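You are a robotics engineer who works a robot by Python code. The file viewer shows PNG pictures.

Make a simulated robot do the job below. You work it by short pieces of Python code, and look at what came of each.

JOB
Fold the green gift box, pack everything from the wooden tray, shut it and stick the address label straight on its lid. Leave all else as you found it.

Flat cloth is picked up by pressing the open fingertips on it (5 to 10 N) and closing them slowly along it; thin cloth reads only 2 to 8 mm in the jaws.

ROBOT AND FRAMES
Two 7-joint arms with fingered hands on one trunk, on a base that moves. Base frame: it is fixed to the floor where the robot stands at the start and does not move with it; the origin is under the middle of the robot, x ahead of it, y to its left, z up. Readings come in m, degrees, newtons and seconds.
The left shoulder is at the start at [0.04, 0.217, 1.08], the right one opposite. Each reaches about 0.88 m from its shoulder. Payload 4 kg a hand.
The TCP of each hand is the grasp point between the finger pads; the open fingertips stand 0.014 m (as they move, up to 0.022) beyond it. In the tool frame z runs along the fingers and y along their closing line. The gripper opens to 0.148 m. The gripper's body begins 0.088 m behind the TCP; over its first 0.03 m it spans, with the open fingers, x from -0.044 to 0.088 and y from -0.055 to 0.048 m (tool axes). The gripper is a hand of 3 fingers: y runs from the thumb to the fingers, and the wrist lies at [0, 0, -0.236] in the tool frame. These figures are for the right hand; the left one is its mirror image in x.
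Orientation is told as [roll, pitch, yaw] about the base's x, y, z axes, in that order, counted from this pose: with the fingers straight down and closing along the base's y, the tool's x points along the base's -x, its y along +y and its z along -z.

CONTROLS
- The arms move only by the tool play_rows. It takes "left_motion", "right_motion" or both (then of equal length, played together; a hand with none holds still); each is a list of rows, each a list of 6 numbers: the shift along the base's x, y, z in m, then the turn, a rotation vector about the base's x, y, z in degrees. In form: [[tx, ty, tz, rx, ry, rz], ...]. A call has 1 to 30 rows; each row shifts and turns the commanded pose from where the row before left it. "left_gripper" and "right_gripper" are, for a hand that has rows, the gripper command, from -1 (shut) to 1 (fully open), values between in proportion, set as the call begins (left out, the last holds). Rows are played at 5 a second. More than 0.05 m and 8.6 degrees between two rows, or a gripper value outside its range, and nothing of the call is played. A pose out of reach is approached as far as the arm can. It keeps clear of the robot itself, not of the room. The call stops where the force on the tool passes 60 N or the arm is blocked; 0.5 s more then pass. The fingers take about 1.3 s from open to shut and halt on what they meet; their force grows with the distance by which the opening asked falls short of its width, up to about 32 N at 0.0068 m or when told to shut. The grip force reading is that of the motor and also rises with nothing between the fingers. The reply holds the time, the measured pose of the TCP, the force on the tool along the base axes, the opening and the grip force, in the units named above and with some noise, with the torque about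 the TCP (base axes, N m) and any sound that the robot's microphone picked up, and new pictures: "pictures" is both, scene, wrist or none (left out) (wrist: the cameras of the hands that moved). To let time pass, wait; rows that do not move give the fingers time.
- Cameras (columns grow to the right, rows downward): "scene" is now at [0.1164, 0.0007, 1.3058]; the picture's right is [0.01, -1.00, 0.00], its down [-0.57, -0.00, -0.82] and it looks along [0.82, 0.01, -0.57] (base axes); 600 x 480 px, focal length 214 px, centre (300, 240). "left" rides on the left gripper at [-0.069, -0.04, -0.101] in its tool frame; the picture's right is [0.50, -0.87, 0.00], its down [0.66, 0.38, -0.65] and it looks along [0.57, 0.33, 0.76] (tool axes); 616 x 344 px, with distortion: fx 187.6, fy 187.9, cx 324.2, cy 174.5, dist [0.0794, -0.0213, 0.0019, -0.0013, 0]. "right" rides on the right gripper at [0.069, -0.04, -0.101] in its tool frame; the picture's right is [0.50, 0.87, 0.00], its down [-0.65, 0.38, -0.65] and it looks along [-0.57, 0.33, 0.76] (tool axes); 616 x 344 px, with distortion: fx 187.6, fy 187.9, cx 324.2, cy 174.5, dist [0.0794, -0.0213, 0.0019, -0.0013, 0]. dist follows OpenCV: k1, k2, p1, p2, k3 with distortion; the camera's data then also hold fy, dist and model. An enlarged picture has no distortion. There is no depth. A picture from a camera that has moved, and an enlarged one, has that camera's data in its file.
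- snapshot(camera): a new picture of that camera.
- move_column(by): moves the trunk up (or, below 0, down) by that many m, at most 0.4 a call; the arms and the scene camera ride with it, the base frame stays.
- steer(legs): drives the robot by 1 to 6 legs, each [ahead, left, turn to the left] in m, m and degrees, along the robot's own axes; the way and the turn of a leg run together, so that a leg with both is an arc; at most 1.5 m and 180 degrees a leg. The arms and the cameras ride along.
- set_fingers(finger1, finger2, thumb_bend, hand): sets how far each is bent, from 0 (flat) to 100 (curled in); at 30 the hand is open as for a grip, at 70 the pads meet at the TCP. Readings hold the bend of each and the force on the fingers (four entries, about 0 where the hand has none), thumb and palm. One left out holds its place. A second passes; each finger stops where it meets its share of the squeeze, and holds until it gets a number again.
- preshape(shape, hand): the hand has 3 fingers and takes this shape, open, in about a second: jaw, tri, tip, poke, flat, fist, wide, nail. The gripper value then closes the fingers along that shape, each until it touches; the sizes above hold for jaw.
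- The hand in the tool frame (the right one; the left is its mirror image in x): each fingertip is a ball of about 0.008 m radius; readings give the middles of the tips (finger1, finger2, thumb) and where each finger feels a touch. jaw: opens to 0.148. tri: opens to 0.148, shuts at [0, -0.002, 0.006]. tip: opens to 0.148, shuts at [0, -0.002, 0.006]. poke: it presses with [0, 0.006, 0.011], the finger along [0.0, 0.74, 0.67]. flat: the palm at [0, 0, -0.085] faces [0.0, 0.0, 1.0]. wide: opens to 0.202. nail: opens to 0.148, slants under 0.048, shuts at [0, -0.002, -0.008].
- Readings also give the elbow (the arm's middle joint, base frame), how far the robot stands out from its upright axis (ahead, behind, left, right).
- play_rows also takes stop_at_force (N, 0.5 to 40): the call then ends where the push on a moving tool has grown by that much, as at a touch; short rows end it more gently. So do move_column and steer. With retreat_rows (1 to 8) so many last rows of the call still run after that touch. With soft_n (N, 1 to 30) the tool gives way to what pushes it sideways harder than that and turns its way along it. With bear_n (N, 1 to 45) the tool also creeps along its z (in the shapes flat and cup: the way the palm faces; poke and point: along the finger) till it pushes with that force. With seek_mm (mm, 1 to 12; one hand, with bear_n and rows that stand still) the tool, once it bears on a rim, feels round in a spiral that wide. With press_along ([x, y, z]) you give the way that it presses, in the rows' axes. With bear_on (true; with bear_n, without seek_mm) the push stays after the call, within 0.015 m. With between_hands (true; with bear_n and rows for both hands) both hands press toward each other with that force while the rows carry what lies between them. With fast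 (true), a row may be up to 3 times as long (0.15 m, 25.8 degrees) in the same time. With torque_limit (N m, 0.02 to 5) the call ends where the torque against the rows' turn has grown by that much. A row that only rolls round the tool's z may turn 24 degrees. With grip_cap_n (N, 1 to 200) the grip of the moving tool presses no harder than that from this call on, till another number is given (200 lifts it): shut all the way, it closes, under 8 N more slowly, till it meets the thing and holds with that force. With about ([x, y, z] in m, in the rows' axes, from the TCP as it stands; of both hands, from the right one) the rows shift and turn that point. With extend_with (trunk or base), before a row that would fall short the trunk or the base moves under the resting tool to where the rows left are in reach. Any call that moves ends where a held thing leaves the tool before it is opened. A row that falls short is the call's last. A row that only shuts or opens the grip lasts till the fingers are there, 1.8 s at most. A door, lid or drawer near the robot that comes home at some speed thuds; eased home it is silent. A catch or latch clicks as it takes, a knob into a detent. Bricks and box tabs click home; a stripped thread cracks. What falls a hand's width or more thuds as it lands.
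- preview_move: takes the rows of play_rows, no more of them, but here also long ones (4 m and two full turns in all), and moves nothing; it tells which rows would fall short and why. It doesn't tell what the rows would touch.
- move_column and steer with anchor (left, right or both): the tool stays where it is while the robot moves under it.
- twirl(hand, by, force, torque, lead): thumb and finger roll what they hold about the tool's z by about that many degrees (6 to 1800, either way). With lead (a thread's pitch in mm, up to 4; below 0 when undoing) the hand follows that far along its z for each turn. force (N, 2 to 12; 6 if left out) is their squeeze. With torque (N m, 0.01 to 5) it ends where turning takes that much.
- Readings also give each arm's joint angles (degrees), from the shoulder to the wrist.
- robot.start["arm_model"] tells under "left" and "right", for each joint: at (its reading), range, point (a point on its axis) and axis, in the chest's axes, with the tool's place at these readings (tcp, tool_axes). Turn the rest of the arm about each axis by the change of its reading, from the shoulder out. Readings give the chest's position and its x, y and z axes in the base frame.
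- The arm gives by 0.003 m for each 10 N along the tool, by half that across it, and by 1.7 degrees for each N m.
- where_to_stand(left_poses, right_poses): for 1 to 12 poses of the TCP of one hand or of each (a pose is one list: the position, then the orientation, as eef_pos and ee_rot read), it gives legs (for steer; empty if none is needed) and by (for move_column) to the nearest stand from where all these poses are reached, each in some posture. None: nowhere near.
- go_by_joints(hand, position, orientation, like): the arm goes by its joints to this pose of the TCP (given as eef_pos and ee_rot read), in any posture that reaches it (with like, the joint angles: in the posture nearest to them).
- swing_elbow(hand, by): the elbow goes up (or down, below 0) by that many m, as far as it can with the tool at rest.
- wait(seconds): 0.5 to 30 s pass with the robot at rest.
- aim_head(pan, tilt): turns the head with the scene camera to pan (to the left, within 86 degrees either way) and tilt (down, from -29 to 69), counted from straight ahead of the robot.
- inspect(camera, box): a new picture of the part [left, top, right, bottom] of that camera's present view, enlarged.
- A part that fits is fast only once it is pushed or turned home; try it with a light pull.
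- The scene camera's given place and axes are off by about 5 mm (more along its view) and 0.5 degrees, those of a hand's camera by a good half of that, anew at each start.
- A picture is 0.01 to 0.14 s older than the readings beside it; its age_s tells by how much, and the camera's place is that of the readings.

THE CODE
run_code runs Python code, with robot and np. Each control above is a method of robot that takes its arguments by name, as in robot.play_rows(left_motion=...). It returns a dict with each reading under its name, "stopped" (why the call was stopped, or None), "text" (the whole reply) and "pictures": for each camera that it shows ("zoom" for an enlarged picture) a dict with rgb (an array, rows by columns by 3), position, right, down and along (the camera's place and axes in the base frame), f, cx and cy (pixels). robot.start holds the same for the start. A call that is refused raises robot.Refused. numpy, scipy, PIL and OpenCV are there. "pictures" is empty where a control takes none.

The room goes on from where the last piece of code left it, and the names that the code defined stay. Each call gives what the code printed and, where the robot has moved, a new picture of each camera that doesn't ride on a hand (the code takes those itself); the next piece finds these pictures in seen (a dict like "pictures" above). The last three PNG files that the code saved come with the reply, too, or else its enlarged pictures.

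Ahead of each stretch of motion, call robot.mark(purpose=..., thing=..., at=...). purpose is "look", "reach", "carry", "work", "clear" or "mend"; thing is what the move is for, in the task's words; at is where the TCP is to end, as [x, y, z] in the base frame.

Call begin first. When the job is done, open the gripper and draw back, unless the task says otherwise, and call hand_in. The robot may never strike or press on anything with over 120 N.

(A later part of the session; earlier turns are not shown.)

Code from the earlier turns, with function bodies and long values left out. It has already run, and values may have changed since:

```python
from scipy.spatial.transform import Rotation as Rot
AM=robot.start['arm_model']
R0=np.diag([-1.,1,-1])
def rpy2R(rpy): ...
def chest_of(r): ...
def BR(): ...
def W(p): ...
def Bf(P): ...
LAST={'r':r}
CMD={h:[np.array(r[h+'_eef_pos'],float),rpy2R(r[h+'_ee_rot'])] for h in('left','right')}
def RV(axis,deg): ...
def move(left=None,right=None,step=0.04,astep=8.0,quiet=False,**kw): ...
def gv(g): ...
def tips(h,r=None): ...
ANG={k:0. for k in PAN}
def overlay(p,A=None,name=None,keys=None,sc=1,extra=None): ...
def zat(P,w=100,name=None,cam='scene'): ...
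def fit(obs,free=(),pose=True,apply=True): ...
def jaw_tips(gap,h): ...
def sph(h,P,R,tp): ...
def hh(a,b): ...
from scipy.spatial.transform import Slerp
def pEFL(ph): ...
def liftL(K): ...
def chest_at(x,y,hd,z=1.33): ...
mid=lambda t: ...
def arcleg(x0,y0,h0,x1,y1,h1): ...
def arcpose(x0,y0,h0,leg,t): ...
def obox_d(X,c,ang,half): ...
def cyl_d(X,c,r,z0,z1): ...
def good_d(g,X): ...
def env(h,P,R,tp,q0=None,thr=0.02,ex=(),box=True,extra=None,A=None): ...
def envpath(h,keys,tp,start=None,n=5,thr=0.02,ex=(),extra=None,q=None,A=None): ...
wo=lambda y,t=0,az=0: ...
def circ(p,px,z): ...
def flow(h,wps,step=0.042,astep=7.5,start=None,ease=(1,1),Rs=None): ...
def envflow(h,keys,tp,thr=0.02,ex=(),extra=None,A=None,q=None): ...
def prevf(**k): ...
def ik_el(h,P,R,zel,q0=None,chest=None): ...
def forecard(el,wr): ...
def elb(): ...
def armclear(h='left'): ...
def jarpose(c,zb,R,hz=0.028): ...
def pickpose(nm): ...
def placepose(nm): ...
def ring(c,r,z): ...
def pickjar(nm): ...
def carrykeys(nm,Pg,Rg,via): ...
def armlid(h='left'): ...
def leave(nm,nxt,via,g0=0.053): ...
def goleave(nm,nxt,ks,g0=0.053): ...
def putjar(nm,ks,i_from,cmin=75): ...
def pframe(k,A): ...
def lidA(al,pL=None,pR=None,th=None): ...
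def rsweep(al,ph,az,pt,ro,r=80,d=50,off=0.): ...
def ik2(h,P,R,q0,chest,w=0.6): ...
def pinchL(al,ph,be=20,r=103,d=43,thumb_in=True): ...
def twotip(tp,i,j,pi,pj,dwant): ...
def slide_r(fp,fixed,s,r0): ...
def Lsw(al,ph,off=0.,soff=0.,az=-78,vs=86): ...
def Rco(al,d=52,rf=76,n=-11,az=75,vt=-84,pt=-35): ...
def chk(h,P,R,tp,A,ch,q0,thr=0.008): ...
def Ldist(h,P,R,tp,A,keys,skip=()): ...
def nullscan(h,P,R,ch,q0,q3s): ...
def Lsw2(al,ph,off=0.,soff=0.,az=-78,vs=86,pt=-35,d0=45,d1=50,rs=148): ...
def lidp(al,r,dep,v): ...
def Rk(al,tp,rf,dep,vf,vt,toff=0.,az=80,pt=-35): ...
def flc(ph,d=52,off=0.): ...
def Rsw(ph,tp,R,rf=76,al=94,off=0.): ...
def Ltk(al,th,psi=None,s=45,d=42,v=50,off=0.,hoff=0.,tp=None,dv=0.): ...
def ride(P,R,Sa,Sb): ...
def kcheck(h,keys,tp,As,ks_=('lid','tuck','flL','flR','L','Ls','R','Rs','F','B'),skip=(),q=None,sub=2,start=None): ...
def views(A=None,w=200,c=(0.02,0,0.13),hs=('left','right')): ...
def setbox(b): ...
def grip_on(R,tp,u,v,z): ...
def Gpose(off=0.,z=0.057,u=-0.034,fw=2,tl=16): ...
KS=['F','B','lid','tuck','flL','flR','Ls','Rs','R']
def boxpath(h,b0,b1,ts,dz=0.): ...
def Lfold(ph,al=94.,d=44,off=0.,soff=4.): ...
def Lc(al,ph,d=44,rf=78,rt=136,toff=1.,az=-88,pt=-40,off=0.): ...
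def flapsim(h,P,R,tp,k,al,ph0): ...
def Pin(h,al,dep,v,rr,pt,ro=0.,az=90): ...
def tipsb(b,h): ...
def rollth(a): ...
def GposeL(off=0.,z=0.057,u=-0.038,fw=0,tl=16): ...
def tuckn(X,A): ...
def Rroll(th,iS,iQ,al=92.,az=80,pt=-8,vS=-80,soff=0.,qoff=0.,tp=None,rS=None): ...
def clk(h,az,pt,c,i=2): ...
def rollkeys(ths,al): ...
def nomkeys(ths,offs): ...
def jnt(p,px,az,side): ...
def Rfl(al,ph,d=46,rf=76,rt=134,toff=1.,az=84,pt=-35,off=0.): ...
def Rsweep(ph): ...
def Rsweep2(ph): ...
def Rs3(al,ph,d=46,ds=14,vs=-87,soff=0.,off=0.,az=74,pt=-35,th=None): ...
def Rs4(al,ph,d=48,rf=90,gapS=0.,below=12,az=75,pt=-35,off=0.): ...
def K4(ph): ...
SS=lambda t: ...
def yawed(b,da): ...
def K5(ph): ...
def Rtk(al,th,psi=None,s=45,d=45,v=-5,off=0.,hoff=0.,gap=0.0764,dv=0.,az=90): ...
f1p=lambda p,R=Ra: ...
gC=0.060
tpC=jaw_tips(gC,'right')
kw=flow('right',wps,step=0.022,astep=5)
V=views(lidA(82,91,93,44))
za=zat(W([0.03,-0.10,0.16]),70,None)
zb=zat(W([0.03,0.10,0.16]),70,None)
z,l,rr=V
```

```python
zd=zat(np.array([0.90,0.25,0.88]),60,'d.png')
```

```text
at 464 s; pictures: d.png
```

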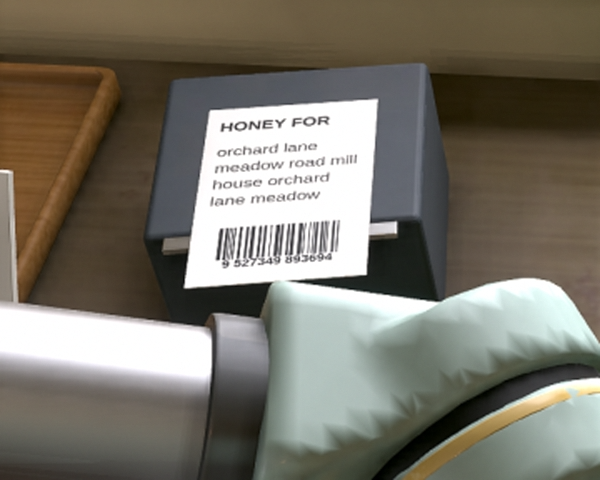

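```python
LAB=dict(c=np.array([0.917,0.259,0.896]),a=15.)
def labpose(h,Lc,LR,delta,clock,g=(-0.044,0.0),pitch=0):
    """tool pose that pinches the label (frame Lc,LR) at g; clock 0 = thumb up"""
    z=RV([0,0,1],delta)@RV([0,1,0],pitch)@np.array([1.,0,0]);up=RV([0,0,1],delta)@RV([0,1,0],pitch)@np.array([0,0,1.])
    y=-up if clock==0 else up;x=np.cross(y,z);R=LR@np.array([x,y,z]).T
    return Lc+LR@np.array([g[0],g[1],0])-R@np.array([0,-0.002,0.006]),R
def placeframe(tilt=15,v=-0.015,up=0.0):
    LR=BR()@RV([0,1,0],tilt);far=W([0.056,v,0.078+up]);return far-LR@np.array([0.056,0,0]),LR
def chest_at(x,y,th,z): 
    Q=RV([0,0,1],th);return np.array([x,y,z])+Q@np.array([0.0048,0,0]),Q
def bestik(h,P,R,ch,seeds):
    out=[]
    for s in seeds:
        q,e,pts=ik2(h,P,R,s,ch);lo,hi=np.array(AM[h]['range']).T
        el=(pts[3]-ch[0])@ch[1];wr=(pts[5]-ch[0])@ch[1]
        out.append((round(e),round(min((q-lo).min(),(hi-q).min())),q.round().astype(int).tolist(),el.round(2).tolist(),wr.round(2).tolist(),pts))
    out.sort(key=lambda o:(o[0]>1,-o[1]));return out[0]
sd={'left':[[74,28,-107,98,-120,62,86],[30,20,-30,90,0,30,0],[30,20,-30,90,0,-30,0],[40,30,-60,90,90,30,90],[40,30,-60,90,-90,30,-90]],'right':[[69,63,-97,121,-78,22,-41],[30,20,-30,90,0,30,0],[30,20,-30,90,0,-30,0],[40,30,-60,90,90,30,90],[40,30,-60,90,-90,30,-90]]}
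LRp=RV([0,0,1],15)
for h,dl,bases in (('left',12,[(0.163,-0.1075,5),(0.0,-0.25,5),(0.05,-0.3,-10)]),('right',30,[(0.163,-0.1075,5),(0.15,0.05,5),(0.15,0.1,15)]),('right',45,[(0.163,-0.1075,5),(0.15,0.05,5)])):
  for clock in (0,180):
    for b in bases:
      for zc in (1.2,):
        ch=chest_at(*b,zc)
        a=bestik(h,*labpose(h,LAB['c'],LRp,dl,clock),ch,sd[h]);c=bestik(h,*labpose(h,*placeframe(),dl,clock),ch,sd[h]+[a[2]])
        print(h,dl,clock,b,zc,'\n   pick',a[:5],'\n   place',c[:5])
```

```text
left 12 0 (0.163, -0.1075, 5) 1.2 
   pick (0, 47, [43, 24, -60, 69, -28, -69, -60], [0.28, 0.34, -0.24], [0.51, 0.2, -0.31]) 
   place (0, 16, [23, -7, -74, 107, -11, -128, -74], [0.18, 0.14, -0.33], [0.22, -0.11, -0.22])
left 12 0 (0.0, -0.25, 5) 1.2 
   pick (78, 9, [62, 12, -18, 11, 64, 17, 132], [0.37, 0.28, -0.14], [0.62, 0.33, -0.25]) 
   place (0, 35, [40, 12, -64, 100, 1, -103, -78], [0.28, 0.27, -0.27], [0.39, 0.02, -0.22])
left 12 0 (0.05, -0.3, -10) 1.2 
   pick (9, 9, [53, 31, -21, 11, 53, 26, 154], [0.31, 0.4, -0.17], [0.51, 0.53, -0.3]) 
   place (0, 20, [13, 23, -36, 124, -8, -102, -93], [0.14, 0.34, -0.33], [0.32, 0.16, -0.22])
left 12 180 (0.163, -0.1075, 5) 1.2 
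   pick (0, 48, [44, 25, -62, 70, -26, -71, 121], [0.28, 0.35, -0.24], [0.51, 0.2, -0.3]) 
   place (0, 15, [20, -8, -71, 108, -17, -122, 99], [0.17, 0.14, -0.33], [0.22, -0.11, -0.21])
left 12 180 (0.0, -0.25, 5) 1.2 
   pick (76, 9, [64, 14, -53, 11, -71, -21, 141], [0.37, 0.28, -0.14], [0.62, 0.33, -0.25]) 
   place (0, 31, [34, 8, -54, 100, -7, -96, 90], [0.25, 0.24, -0.29], [0.4, 0.02, -0.21])
left 12 180 (0.05, -0.3, -10) 1.2 
   pick (8, 9, [52, 29, 4, 11, 24, 24, -20], [0.31, 0.4, -0.17], [0.51, 0.53, -0.29]) 
   place (0, 19, [4, 2, -13, 125, -20, -78, 54], [0.09, 0.22, -0.36], [0.32, 0.16, -0.21])
right 30 0 (0.163, -0.1075, 5) 1.2 
   pick (48, 0, [61, -23, -90, 18, -88, -20, -11], [0.32, -0.05, -0.16], [0.52, 0.11, -0.27]) 
   place (0, 8, [46, 46, -94, 136, -13, -73, -66], [0.23, -0.46, -0.19], [0.24, -0.18, -0.22])
right 30 0 (0.15, 0.05, 5) 1.2 
   pick (0, 21, [60, -2, -93, 37, -91, -29, -1], [0.35, -0.17, -0.18], [0.55, -0.02, -0.31]) 
   place (0, 13, [50, 74, -99, 131, -42, -45, -46], [0.13, -0.56, -0.09], [0.24, -0.34, -0.22])
right 30 0 (0.15, 0.1, 15) 1.2 
   pick (0, 45, [51, 22, -76, 64, -78, -24, -30], [0.31, -0.32, -0.21], [0.52, -0.17, -0.31]) 
   place (0, 14, [54, 90, -113, 130, -63, -51, -21], [0.05, -0.58, -0.02], [0.17, -0.43, -0.22])
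right 30 180 (0.163, -0.1075, 5) 1.2 
   pick (48, 0, [58, -23, -70, 17, -129, -16, -172], [0.32, -0.05, -0.16], [0.53, 0.1, -0.27]) 
   place (0, 8, [-3, 21, -26, 136, 21, -54, 34], [0.05, -0.34, -0.35], [0.25, -0.18, -0.22])
right 30 180 (0.15, 0.05, 5) 1.2 
   pick (0, 20, [52, -3, -65, 39, 38, 17, 0], [0.33, -0.17, -0.21], [0.55, -0.02, -0.3]) 
   place (0, 13, [-14, 46, -8, 131, 40, -29, 25], [0.0, -0.48, -0.25], [0.24, -0.34, -0.22])
right 30 180 (0.15, 0.1, 15) 1.2 
   pick (0, 37, [38, 14, -43, 65, 16, 2, 17], [0.27, -0.29, -0.27], [0.52, -0.17, -0.3]) 
   place (0, 13, [1, 91, -60, 131, 91, 52, -48], [0.05, -0.58, -0.02], [0.17, -0.43, -0.22])
right 45 0 (0.163, -0.1075, 5) 1.2 
   pick (57, 0, [63, -23, -101, 11, -124, -25, 38], [0.32, -0.05, -0.15], [0.54, 0.08, -0.26]) 
   place (0, 15, [55, 54, -101, 129, -33, -44, -57], [0.23, -0.49, -0.14], [0.28, -0.23, -0.23])
right 45 0 (0.15, 0.05, 5) 1.2 
   pick (8, 9, [64, -9, -119, 11, -110, -48, 55], [0.35, -0.13, -0.17], [0.59, -0.06, -0.3]) 
   place (0, 24, [54, 76, -99, 120, -91, -27, -4], [0.13, -0.56, -0.07], [0.28, -0.39, -0.23])
right 45 180 (0.163, -0.1075, 5) 1.2 
   pick (55, 0, [62, -23, -82, 11, 19, 24, 31], [0.32, -0.05, -0.15], [0.54, 0.08, -0.26]) 
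   place (0, 14, [8, 41, -37, 130, 29, -31, 36], [0.1, -0.44, -0.28], [0.28, -0.23, -0.23])
right 45 180 (0.15, 0.05, 5) 1.2 
   pick (6, 9, [59, -9, -61, 11, -21, 45, 40], [0.35, -0.13, -0.17], [0.59, -0.06, -0.3]) 
   place (0, 24, [5, 70, -38, 120, 31, 6, 31], [0.07, -0.55, -0.14], [0.28, -0.39, -0.23])
at 464 s; pictures: none, as the robot has not moved
```

```python
def pose_list(P,R):
    rpy=Rot.from_matrix(R@R0.T).as_euler('xyz',degrees=True);assert np.allclose(rpy2R(rpy),R,atol=1e-6);return [float(x) for x in (*P,*rpy)]
for dl in (5,12,-10):
  for clock in (0,180):
    lp=[pose_list(*labpose('left',LAB['c'],LRp,dl,clock)),pose_list(*labpose('left',*placeframe(),dl,clock))]
    a=robot.where_to_stand(left_poses=lp);b=robot.where_to_stand(left_poses=lp[1:]);print(dl,clock,a['text'][:200].replace('\n',' | '),'\n    place only',b['text'][:200].replace('\n',' | '))
```

```text
5 0 legs: [] | by: -0.2 
    place only legs: [] | by: 0.0
5 180 legs: [] | by: -0.2 
    place only legs: [] | by: 0.0
12 0 legs: [] | by: -0.2 
    place only legs: [] | by: 0.0
12 180 legs: [] | by: -0.2 
    place only legs: [] | by: 0.0
-10 0 legs: [] | by: -0.2 
    place only legs: [] | by: 0.0
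-10 180 legs: [] | by: -0.3 
    place only legs: [] | by: 0.0
at 464 s; pictures: scene
```

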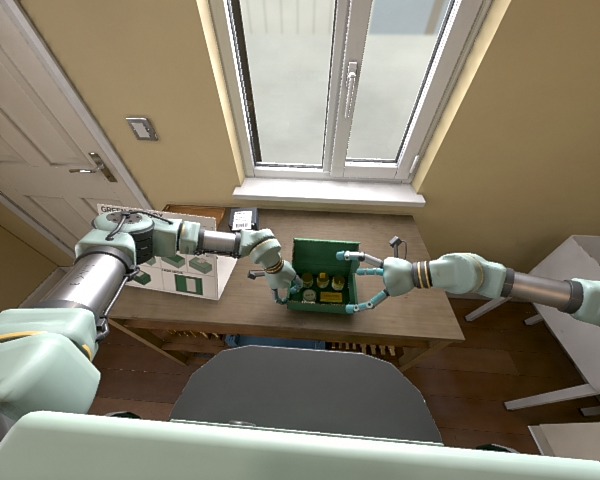

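```python
al0=180-ANG['B']-ANG['lid'];ANG['flR']=89;ANG['tuck']=41
Pl,Rl=CMD['left'];gL=0.056;tpL2=jaw_tips(gL,'left')
print((Bf(Pl+tpL2@Rl.T)*1000).round(),(Bf(tips('left'))*1000).round(),Rl[:,2]@BR())
Rl2=RV([0,1,0],-18)@Rl
kl=[(Pl,Rl,1),(Pl,Rl,1)]+flow('left',[(Pl+BR()@[-0.002,0.004,0.030],Rl),(Pl+BR()@[-0.002,0.035,0.058],Rl),(np.array([0.645,0.088,0.975]),Rl2)],step=0.028,astep=6)
kcheck('left',kl,tpL2,lidA(al0,91,89,41))
Ppre,Rpre,Apre,_=Rtk(al0,41,psi=-22,s=50,gap=gC,d=45,off=8)
P0,Ra=CMD['right'];sl=Slerp([0,1],Rot.from_matrix([Ra,Rpre]));print((Bf(Ppre)*1000).round())
kr=flow('right',[(W([-0.058,-0.056,0.275]),sl(0.3).as_matrix()),(W([-0.012,-0.028,0.303]),sl(0.65).as_matrix()),(Ppre+BR()@[-0.006,-0.004,0.03],sl(0.95).as_matrix()),(Ppre,Rpre)],step=0.03,astep=6)
gs=np.interp(np.arange(len(kr)),[0,4],[0.136,gC])
for k,g in zip(kr,gs): print((Bf(k[0])*1000).round(),Ldist('right',k[0],k[1],jaw_tips(g,'right'),lidA(al0,91,89,41),['tuck','lid','flR']),Ldist('right',k[0],k[1],tpC,lidA(al0,91,89,41),['tuck','lid','flR']))
kcheck('right',kr,tpC,lidA(al0,91,89,41))
print(len(kl),len(kr),[hh(sph('right',*kr[min(i,len(kr)-1)][:2],tpC),sph('left',*kl[min(i,len(kl)-1)][:2],tpL2))[0] for i in range(12)])
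prevf(left=kl);prevf(right=kr)
```

```text
[[-74. 123.  56.]
 [-42.  71.  71.]
 [-11. 123.  56.]] [[-67. 124.  56.]
 [-39. 103.  72.]
 [-11. 123.  58.]] [ 0.0011 -0.2756 -0.9613]
0 [-42, 107, 67] -1.4 f1tip L card 129 [74, 28, -107, 97, -120, 62, 85] 0
1 [-42, 107, 67] -1.4 f1tip L card 129 [74, 28, -107, 97, -120, 62, 85] 0
2 [-43, 108, 79] -0.7 f1tip L card 130 [75, 28, -107, 98, -119, 63, 85] 0
3 [-44, 112, 98] 8.1 f1tip L card 131 [77, 29, -106, 101, -119, 64, 85] 0
4 [-45, 129, 116] 33.4 f1tip L card 121 [79, 32, -106, 103, -117, 65, 84] 0
5 [-43, 150, 130] 34.7 f21 flL card 110 [81, 36, -106, 107, -118, 65, 84] 0
6 [-35, 168, 141] 37.7 f22 flL card 99 [82, 40, -106, 111, -124, 64, 86] 0
7 [-20, 187, 150] 43.5 f22 flL card 86 [82, 44, -106, 113, -129, 61, 87] 0
8 [-8, 199, 154] 50.6 f22 flL card 75 [82, 46, -106, 113, -132, 60, 87] 0
9 [-2, 204, 155] 54.8 f22 flL card 70 [82, 46, -106, 113, -133, 59, 87] 0
[ 78.   2. 267.]
[-72. -66. 239.] (np.float64(14.3), np.str_('f1tip'), 'flR') (np.float64(49.3), np.str_('f12'), 'flR')
[-65. -61. 261.] (np.float64(35.8), np.str_('f13'), 'flR') (np.float64(45.3), np.str_('f12'), 'tuck')
[-53. -52. 282.] (np.float64(18.3), np.str_('f12'), 'tuck') (np.float64(26.6), np.str_('f12'), 'tuck')
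[-31. -38. 298.] (np.float64(1.4), np.str_('f12'), 'tuck') (np.float64(9.5), np.str_('f12'), 'tuck')
[ -6. -26. 303.] (np.float64(2.7), np.str_('f1tip'), 'tuck') (np.float64(2.7), np.str_('f1tip'), 'tuck')
[ 26. -16. 302.] (np.float64(22.7), np.str_('f1tip'), 'tuck') (np.float64(22.7), np.str_('f1tip'), 'tuck')
[ 57.  -7. 300.] (np.float64(20.5), np.str_('f2tip'), 'tuck') (np.float64(20.5), np.str_('f2tip'), 'tuck')
[ 74.  -1. 296.] (np.float64(24.8), np.str_('f2tip'), 'tuck') (np.float64(24.8), np.str_('f2tip'), 'tuck')
[ 78.   1. 278.] (np.float64(14.8), np.str_('f2tip'), 'tuck') (np.float64(14.8), np.str_('f2tip'), 'tuck')
[ 78.   2. 267.] (np.float64(7.6), np.str_('f2tip'), 'tuck') (np.float64(7.6), np.str_('f2tip'), 'tuck')
0 [-72, -66, 239] 49.3 f12 flR card  [71, 63, -95, 120, -75, 27, -45] 0
1 [-65, -61, 261] 45.3 f12 tuck card  [74, 61, -94, 118, -72, 34, -47] 0
2 [-53, -52, 282] 26.6 f12 tuck card  [77, 58, -92, 114, -68, 43, -51] 0
3 [-31, -38, 298] 9.5 f12 tuck card  [80, 53, -91, 106, -65, 51, -55] 0
4 [-6, -26, 303] 2.7 f1tip tuck card  [81, 47, -90, 97, -63, 59, -61] 0
5 [26, -16, 302] 22.7 f1tip tuck card  [82, 41, -90, 86, -62, 67, -68] 0
6 [57, -7, 300] 20.5 f2tip tuck card  [82, 34, -90, 73, -62, 75, -75] 0
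7 [74, -1, 296] 24.8 f2tip tuck card  [83, 29, -91, 63, -62, 82, -82] 0
8 [78, 1, 278] 14.8 f2tip tuck card  [81, 27, -92, 59, -62, 84, -85] 0
9 [78, 2, 267] 7.6 f2tip tuck card  [80, 26, -92, 57, -62, 85, -87] 0
10 10 [140, 146, 142, 133, 134, 144, 155, 164, 163, 163, 163, 163]
every row is in reach
every row is in reach
at 464 s; pictures: scene
```

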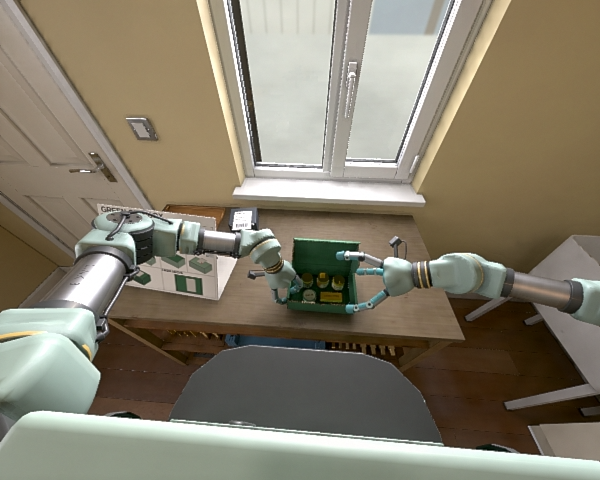

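```python
gL=0.064;tpL2=jaw_tips(gL,'left');dB=lambda *a:BR()@np.array(a)
k1=(Pl+dB(0,0.003,0.001),Rl,1)
kl=[(Pl,Rl,1),k1]+flow('left',[(Pl+dB(-0.002,0.008,0.030),Rl),(Pl+dB(-0.002,0.037,0.058),Rl),(np.array([0.645,0.088,0.975]),Rl2)],step=0.028,astep=6,start=k1[:2])
kcheck('left',kl,tpL2,lidA(al0,91,89,41))
kr=flow('right',[(W([-0.062,-0.058,0.283]),sl(0.3).as_matrix()),(W([-0.015,-0.030,0.322]),sl(0.65).as_matrix()),(Ppre+dB(-0.012,-0.005,0.036),sl(0.95).as_matrix()),(Ppre,Rpre)],step=0.03,astep=6)
gs=np.interp(np.arange(len(kr)),[0,4],[0.136,gC])
for k,g in zip(kr,gs): print((Bf(k[0])*1000).round(),Ldist('right',k[0],k[1],jaw_tips(g,'right'),lidA(al0,91,89,41),['tuck','lid','flR']))
```

```text
0 [-42, 107, 67] 0.8 f1tip L card 129 [74, 28, -107, 97, -120, 62, 85] 0
1 [-42, 110, 68] 3.7 f1tip L card 126 [74, 28, -107, 97, -119, 62, 85] 0
2 [-43, 111, 80] 4.8 thtip L card 127 [75, 29, -107, 99, -119, 63, 85] 0
3 [-44, 116, 98] 12.9 thtip L card 128 [77, 30, -106, 101, -119, 64, 85] 0
4 [-45, 133, 117] 34.9 f21 flL card 118 [79, 33, -106, 104, -117, 65, 83] 0
5 [-43, 152, 130] 35.2 f21 flL card 108 [81, 37, -106, 107, -119, 65, 84] 0
6 [-35, 170, 141] 36.9 f22 flL card 98 [82, 40, -106, 111, -124, 63, 86] 0
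7 [-20, 188, 150] 41.5 f22 flL card 86 [82, 44, -106, 113, -129, 61, 87] 0
8 [-8, 199, 154] 47.9 f22 flL card 75 [82, 46, -106, 113, -132, 60, 87] 0
9 [-2, 204, 155] 51.8 f22 flL card 70 [82, 46, -106, 113, -133, 59, 87] 0
[-73. -66. 239.] (np.float64(14.9), np.str_('f1tip'), 'flR')
[-69. -63. 261.] (np.float64(37.2), np.str_('f1tip'), 'flR')
[-61. -58. 284.] (np.float64(27.6), np.str_('f12'), 'tuck')
[-46. -47. 306.] (np.float64(18.6), np.str_('f12'), 'tuck')
[-23. -34. 321.] (np.float64(22.1), np.str_('f1tip'), 'tuck')
[  1. -24. 321.] (np.float64(21.8), np.str_('f1tip'), 'tuck')
[ 31. -14. 316.] (np.float64(36.2), np.str_('f1tip'), 'tuck')
[ 57.  -6. 308.] (np.float64(29.2), np.str_('f2tip'), 'tuck')
[ 71.  -1. 295.] (np.float64(23.1), np.str_('f2tip'), 'tuck')
[ 77.   1. 276.] (np.float64(13.5), np.str_('f2tip'), 'tuck')
[ 78.   2. 267.] (np.float64(7.6), np.str_('f2tip'), 'tuck')
at 464 s; pictures: none, as the robot has not moved
```

```python
robot.mark(purpose='reach',thing='lid and its tuck flap (left hand lets go of the wall)',at=[float(x) for x in kr[-1][0]])
r=move(left=kl,right=kr,left_gripper=gv(gL),right_gripper=gv(gC))
print((Bf(tips('right'))*1000).round(1), r['right_fingertips'])
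V=views(lidA(al0,91,89,41))
```

```text
t 466.9 stopped: None
  > left joints allow a turn about the tool's z of: [290.0, -130.0]
  > right joints allow a turn about the tool's z of: [280.0, -90.0]
left box mm [ -1.9 203.7 155.1] W [0.6448 0.0874 0.9751] err [-0.2 -0.6  0.1] rot [-8.0, 23.4, 120.0] F(box) [ 0.5 -0.2  0.4] gap 0.0627 gf 0.1 ff [0.0, 0.0, 0.0, 0.0, 0.0, 0.0]
   q [82.4, 46.5, -106.3, 114.3, -133.7, 59.3, 88.2] elbow [0.4294, 0.3808, 1.2823]
right box mm [ 81.2   4.1 265.6] W [ 0.7414 -0.1061  1.0856] err [ 2.6  2.3 -1.1] rot [-51.9, -21.9, -176.2] F(box) [-0.1 -0.6 -0.3] gap 0.0598 gf 0.1 ff [0.0, 0.0, 0.1, 0.0, 0.0, 0.1]
   q [80.1, 27.1, -90.3, 59.0, -63.5, 84.2, -84.9] elbow [0.5639, -0.4278, 1.2685]
[[105.4  -2.7 236.3]
 [ 44.2  -2.4 260.9]
 [ 90.7  32.5 289.1]] [[0.0334, 0.0184, 0.0059], [-0.0326, 0.0183, 0.0061], [0.0, -0.0375, 0.0068]]
at 467 s; pictures: scene, z.png, l.png, r.png
```

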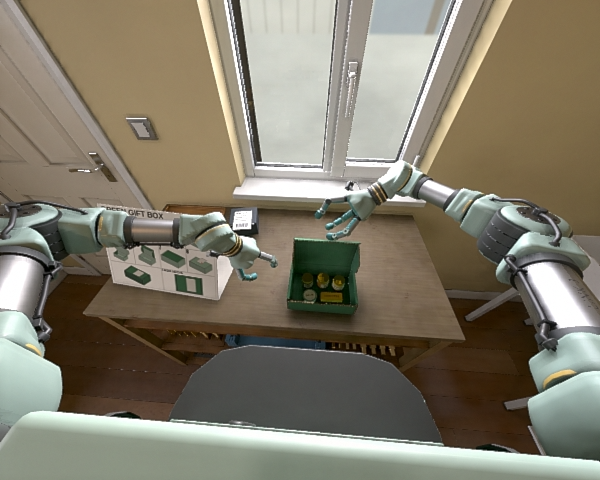

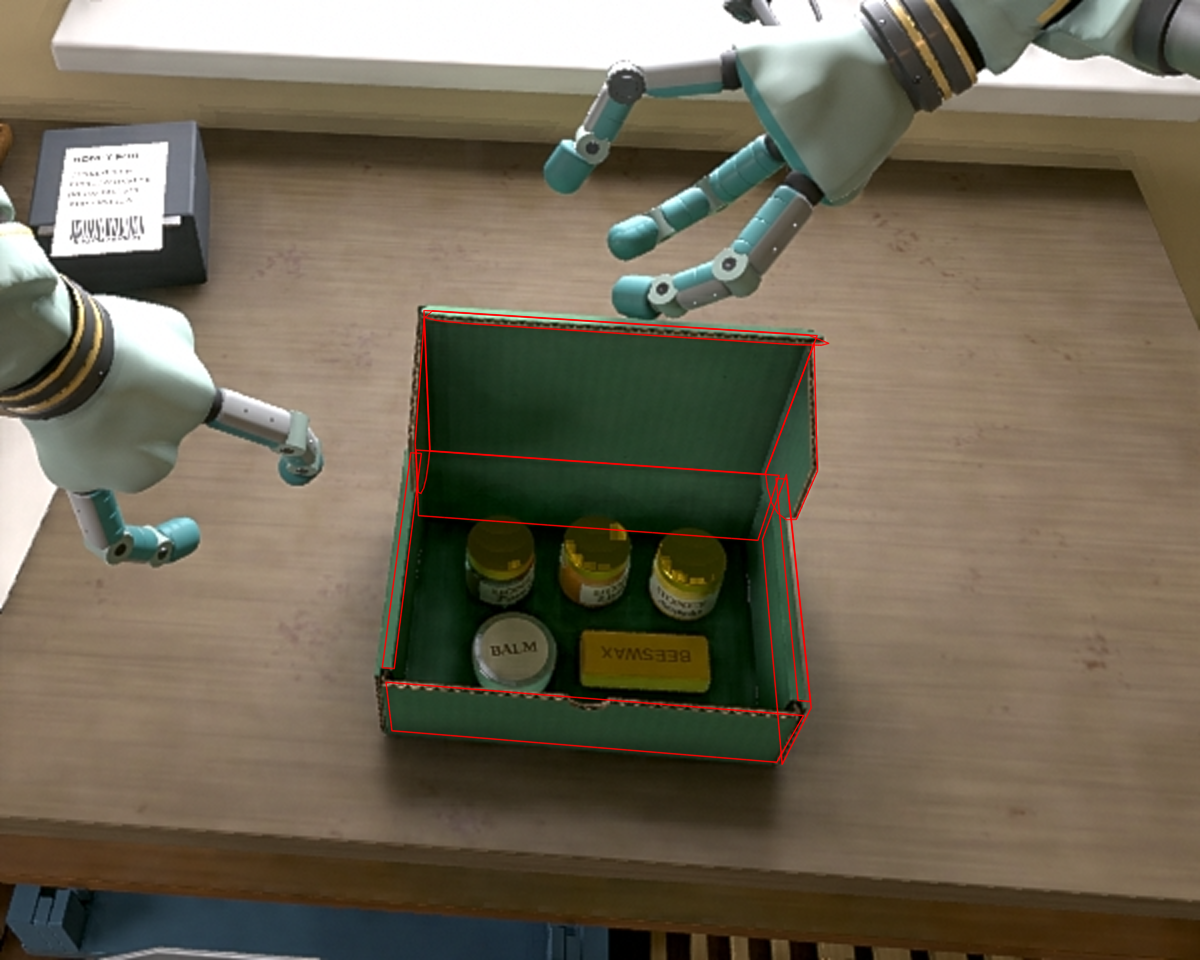

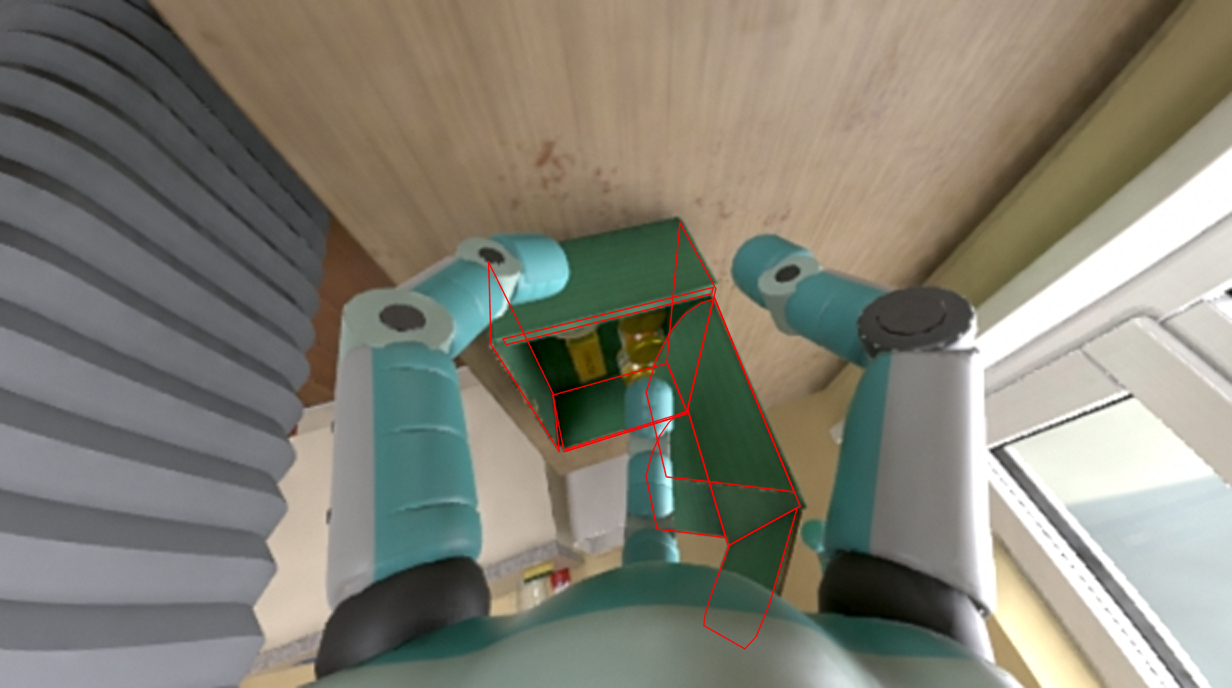

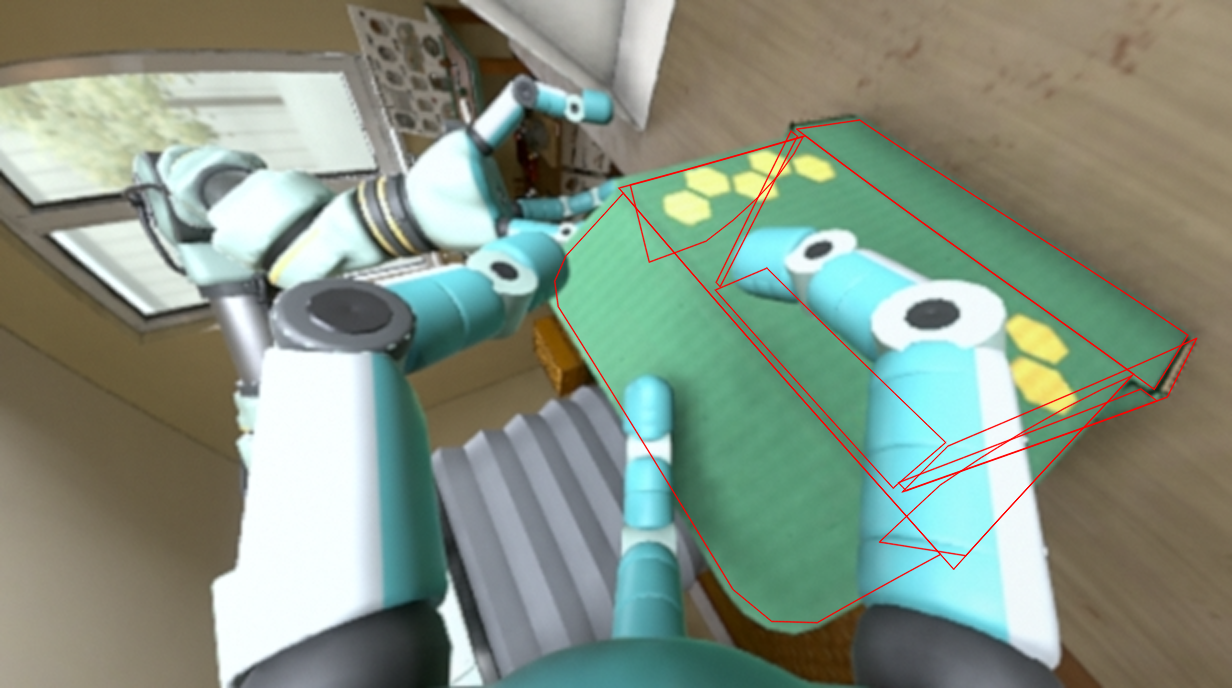

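```python
spec=[(85,42,-22),(82,54,-22),(79,68,-21),(77,84,-20),(75,97,-19),(71,106,None),(64,106,None),(56,106,None)]
wp=[Rtk(a,t,psi=p,s=50,gap=gC,d=44) for a,t,p in spec]
q=np.array(LAST['r']['right_joint angles'])
for w in wp: q=chk('right',w[0],w[1],tpC,w[2],chest_of(LAST['r']),q,thr=0.009)
kc=flow('right',[(w[0],w[1]) for w in wp],step=0.012,astep=4);print(len(kc));prevf(right=kc)
```

```text
[[98, -5, 230], [37, -5, 255], [84, 30, 284]] az 106 pt -35 {'f22-tuck': 6, 'f23-tuck': 2, 'f2tip-tuck': 0}  q [79, 27, -90, 59, -63, 84, -86] 0
[[81, -5, 222], [20, -5, 246], [68, 30, 276]] az 106 pt -35 {'f22-tuck': 8, 'f23-tuck': 3, 'f2tip-tuck': 0}  q [78, 30, -90, 65, -63, 80, -83] 0
[[67, -5, 210], [6, -5, 234], [52, 30, 264]] az 106 pt -35 {'f1tip-lid': 8, 'f23-tuck': 3, 'f2tip-tuck': 0}  q [76, 32, -90, 70, -64, 76, -80] 0
[[59, -5, 197], [-3, -5, 219], [43, 30, 250]] az 105 pt -36 {'f13-lid': 5, 'f1tip-lid': 2, 'f23-tuck': 4, 'f2tip-tuck': 0}  q [75, 33, -90, 73, -64, 73, -79] 0
[[55, -5, 185], [-8, -5, 206], [38, 30, 238]] az 104 pt -36 {'f12-lid': 9, 'f13-lid': 2, 'f1tip-lid': -1, 'f23-tuck': 3, 'f2tip-tuck': 0}  q [74, 34, -90, 74, -65, 71, -79] 0
[[50, -5, 179], [-15, -5, 193], [28, 31, 229]] az 100 pt -38 {'f13-lid': 3, 'f1tip-lid': 0, 'f23-tuck': 3, 'f2tip-tuck': 0, 'thtip-tuck': 8}  q [73, 36, -90, 81, -68, 63, -77] 0
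[[37, -5, 175], [-28, -5, 182], [9, 32, 222]] az 95 pt -40 {'f13-lid': 3, 'f1tip-lid': 0, 'f23-tuck': 3, 'f2tip-tuck': 0, 'thtip-tuck': 8}  q [72, 40, -91, 90, -73, 54, -72] 0
[[23, -5, 169], [-42, -5, 166], [-11, 32, 211]] az 88 pt -40 {'f13-lid': 3, 'f1tip-lid': 0, 'f23-tuck': 3, 'f2tip-tuck': 0, 'thtip-tuck': 8}  q [70, 43, -92, 99, -80, 43, -66] 0
14
every row is in reach
at 467 s; pictures: scene
```

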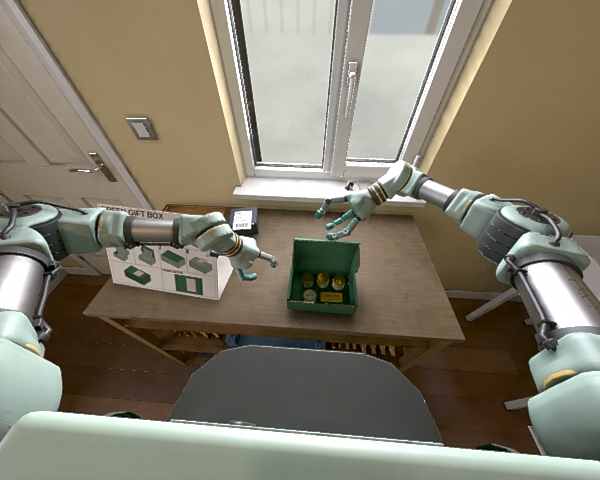

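```python
robot.mark(purpose='work',thing='lid with its tuck flap',at=[float(x) for x in kc[-1][0]])
r=move(right=kc)
print((Bf(tips('right'))*1000).round(1), r['right_touch'] if 'right_touch' in r else '')
V=views(lidA(56,91,89,106))
```

```text
t 470.3 stopped: None
  > right joints allow a turn about the tool's z of: [310.0, -100.0]
right box mm [-11.3   2.1 187.2] W [ 0.6492 -0.1144  1.0072] err [-1.2 -0.6  1.3] rot [-49.9, 1.4, -176.1] F(box) [-2.9  0.2  3.6] gap 0.0591 gf 0.0 ff [0.0, 4.2, 0.0, 0.0, 0.0, 0.0]
   q [72.1, 43.1, -94.3, 100.0, -79.0, 41.9, -64.3] elbow [0.5113, -0.524, 1.2373]
[[ 22.5  -5.3 170.1]
 [-43.8  -5.8 167.6]
 [-11.9  31.4 211.5]] [None, [-0.0297, 0.0226, 0.0148], None]
at 470 s; pictures: scene, z.png, l.png, r.png
```

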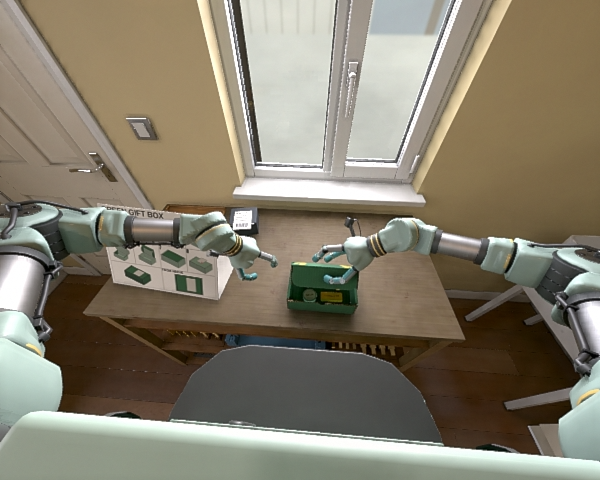

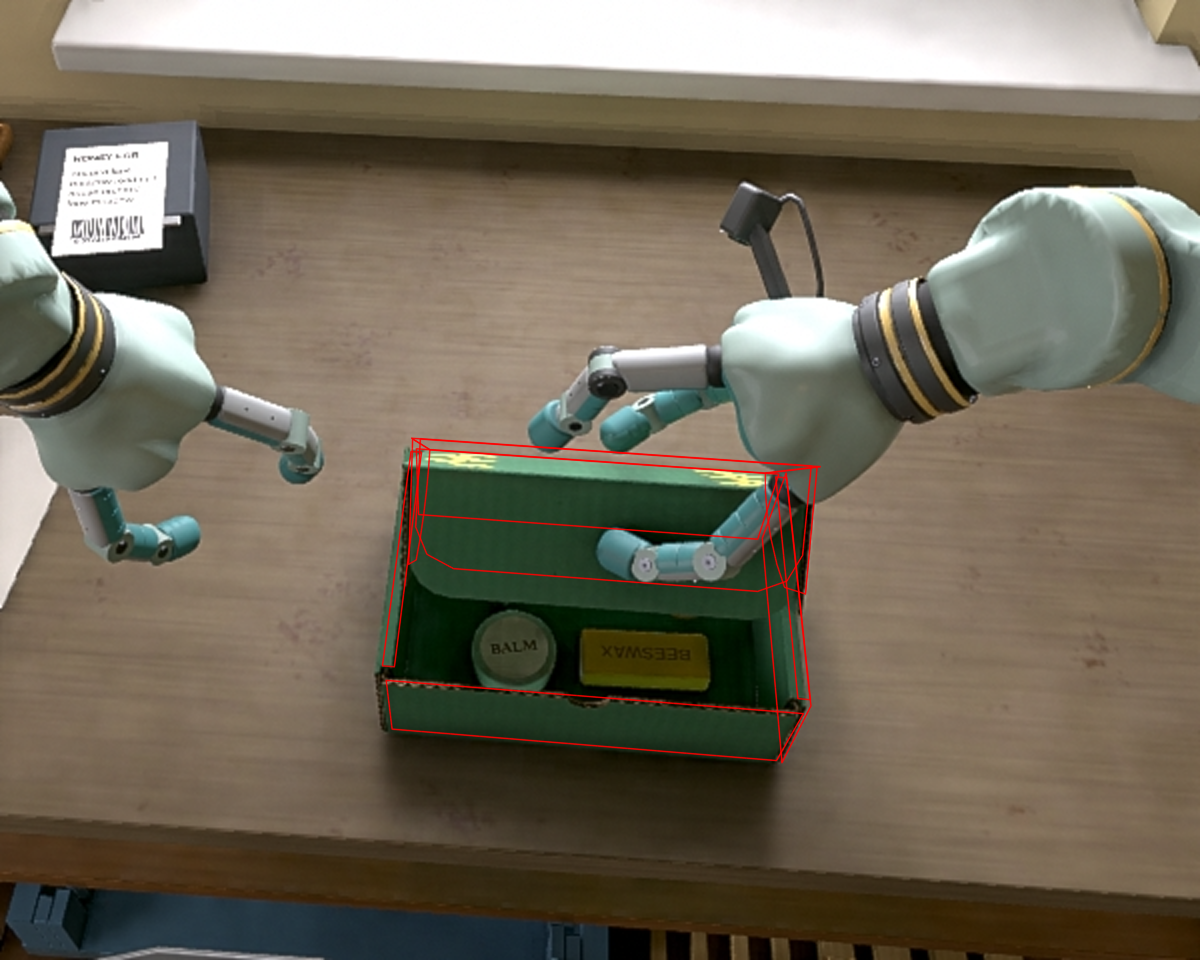

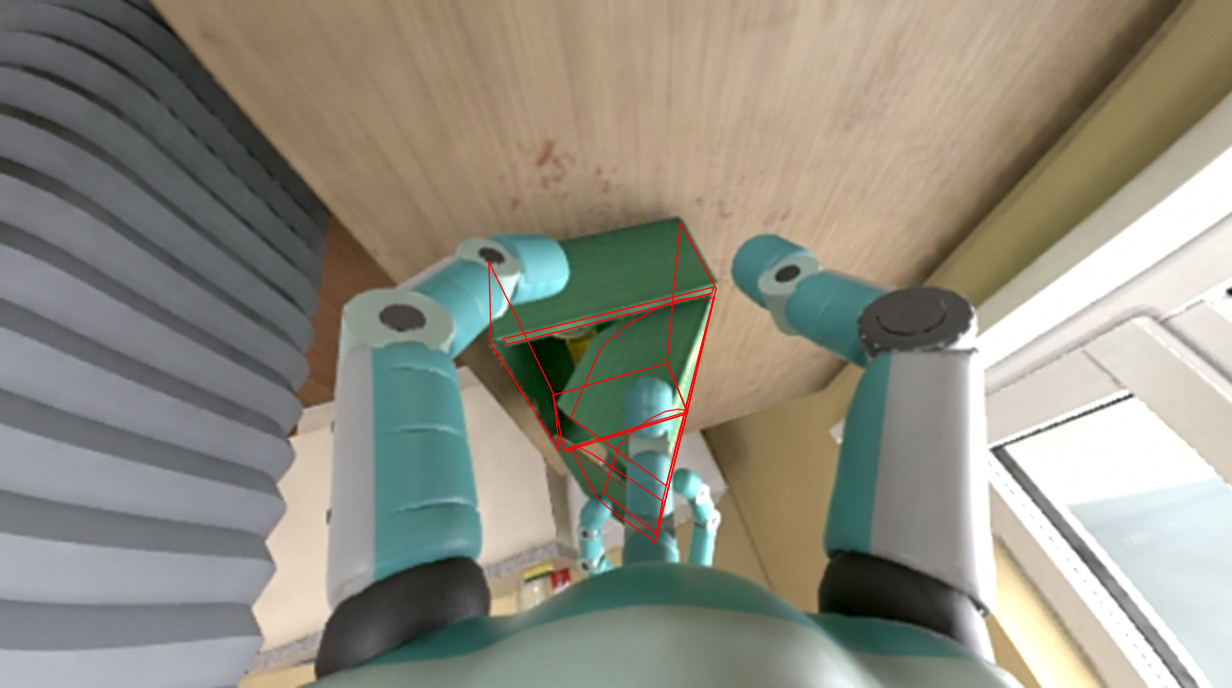

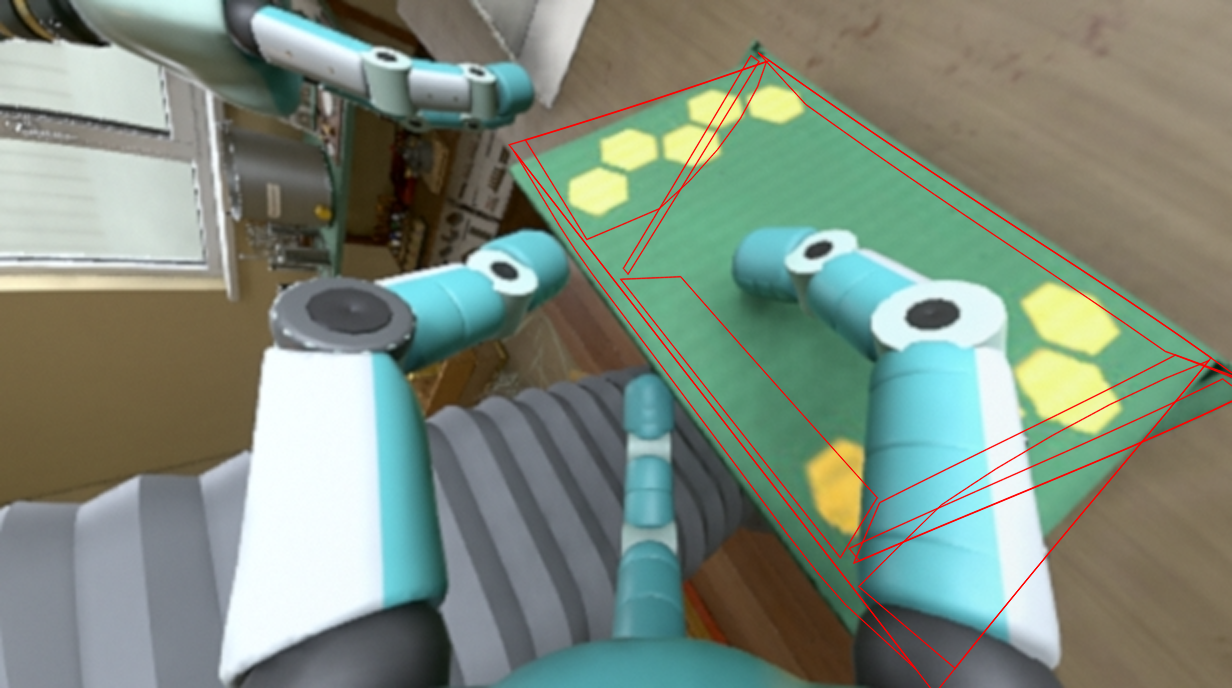

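```python
z,l,rr=V
ANG.update(lidA(51,91,89,104))
fit([(z,'lid',(290,102),(408,465),2),(rr,'lid',(290,102),(511,170),2),(l,'flL',(261.5,166),(558,403),2),(z,'F',(-147,110.5),(381,681),2),(z,'F',(-74,-110.5),(775,762),2),(z,'F',(-74,110.5),(387,730),2),(z,'F',(-147,-110.5),(802,712),2),(z,'tuck',(356.5,77),(450,595),2),(z,'tuck',(356.5,-77),(755,618),2)],free=('lid','tuck'))
print('alpha',180-ANG['B']-ANG['lid'],tuckn(tips('right')[1],{}))
za=zat(W([0.0,-0.10,0.11]),60,None);overlay(za,None,'a.png',KS,sc=2)
zb=zat(W([0.0,0.10,0.11]),60,None);overlay(zb,None,'b.png',KS,sc=2)
zc=zat(W([0.0,0.10,0.09]),170,None,'left');overlay(zc,None,'c.png',KS,sc=2)
```

```text
pose [ 0.6598 -0.1143] 4.05 {'lid': 39.0, 'tuck': 99.1} res mm [1.2 1.8 0.7 1.1 0.9 1.3 1.2 0.8 0.4]
alpha 51.13777103683602 (np.float64(32.07021783753112), np.float64(-7.168479155784732), np.float64(-5.676012426820315))
at 470 s; pictures: a.png, b.png, c.png
```

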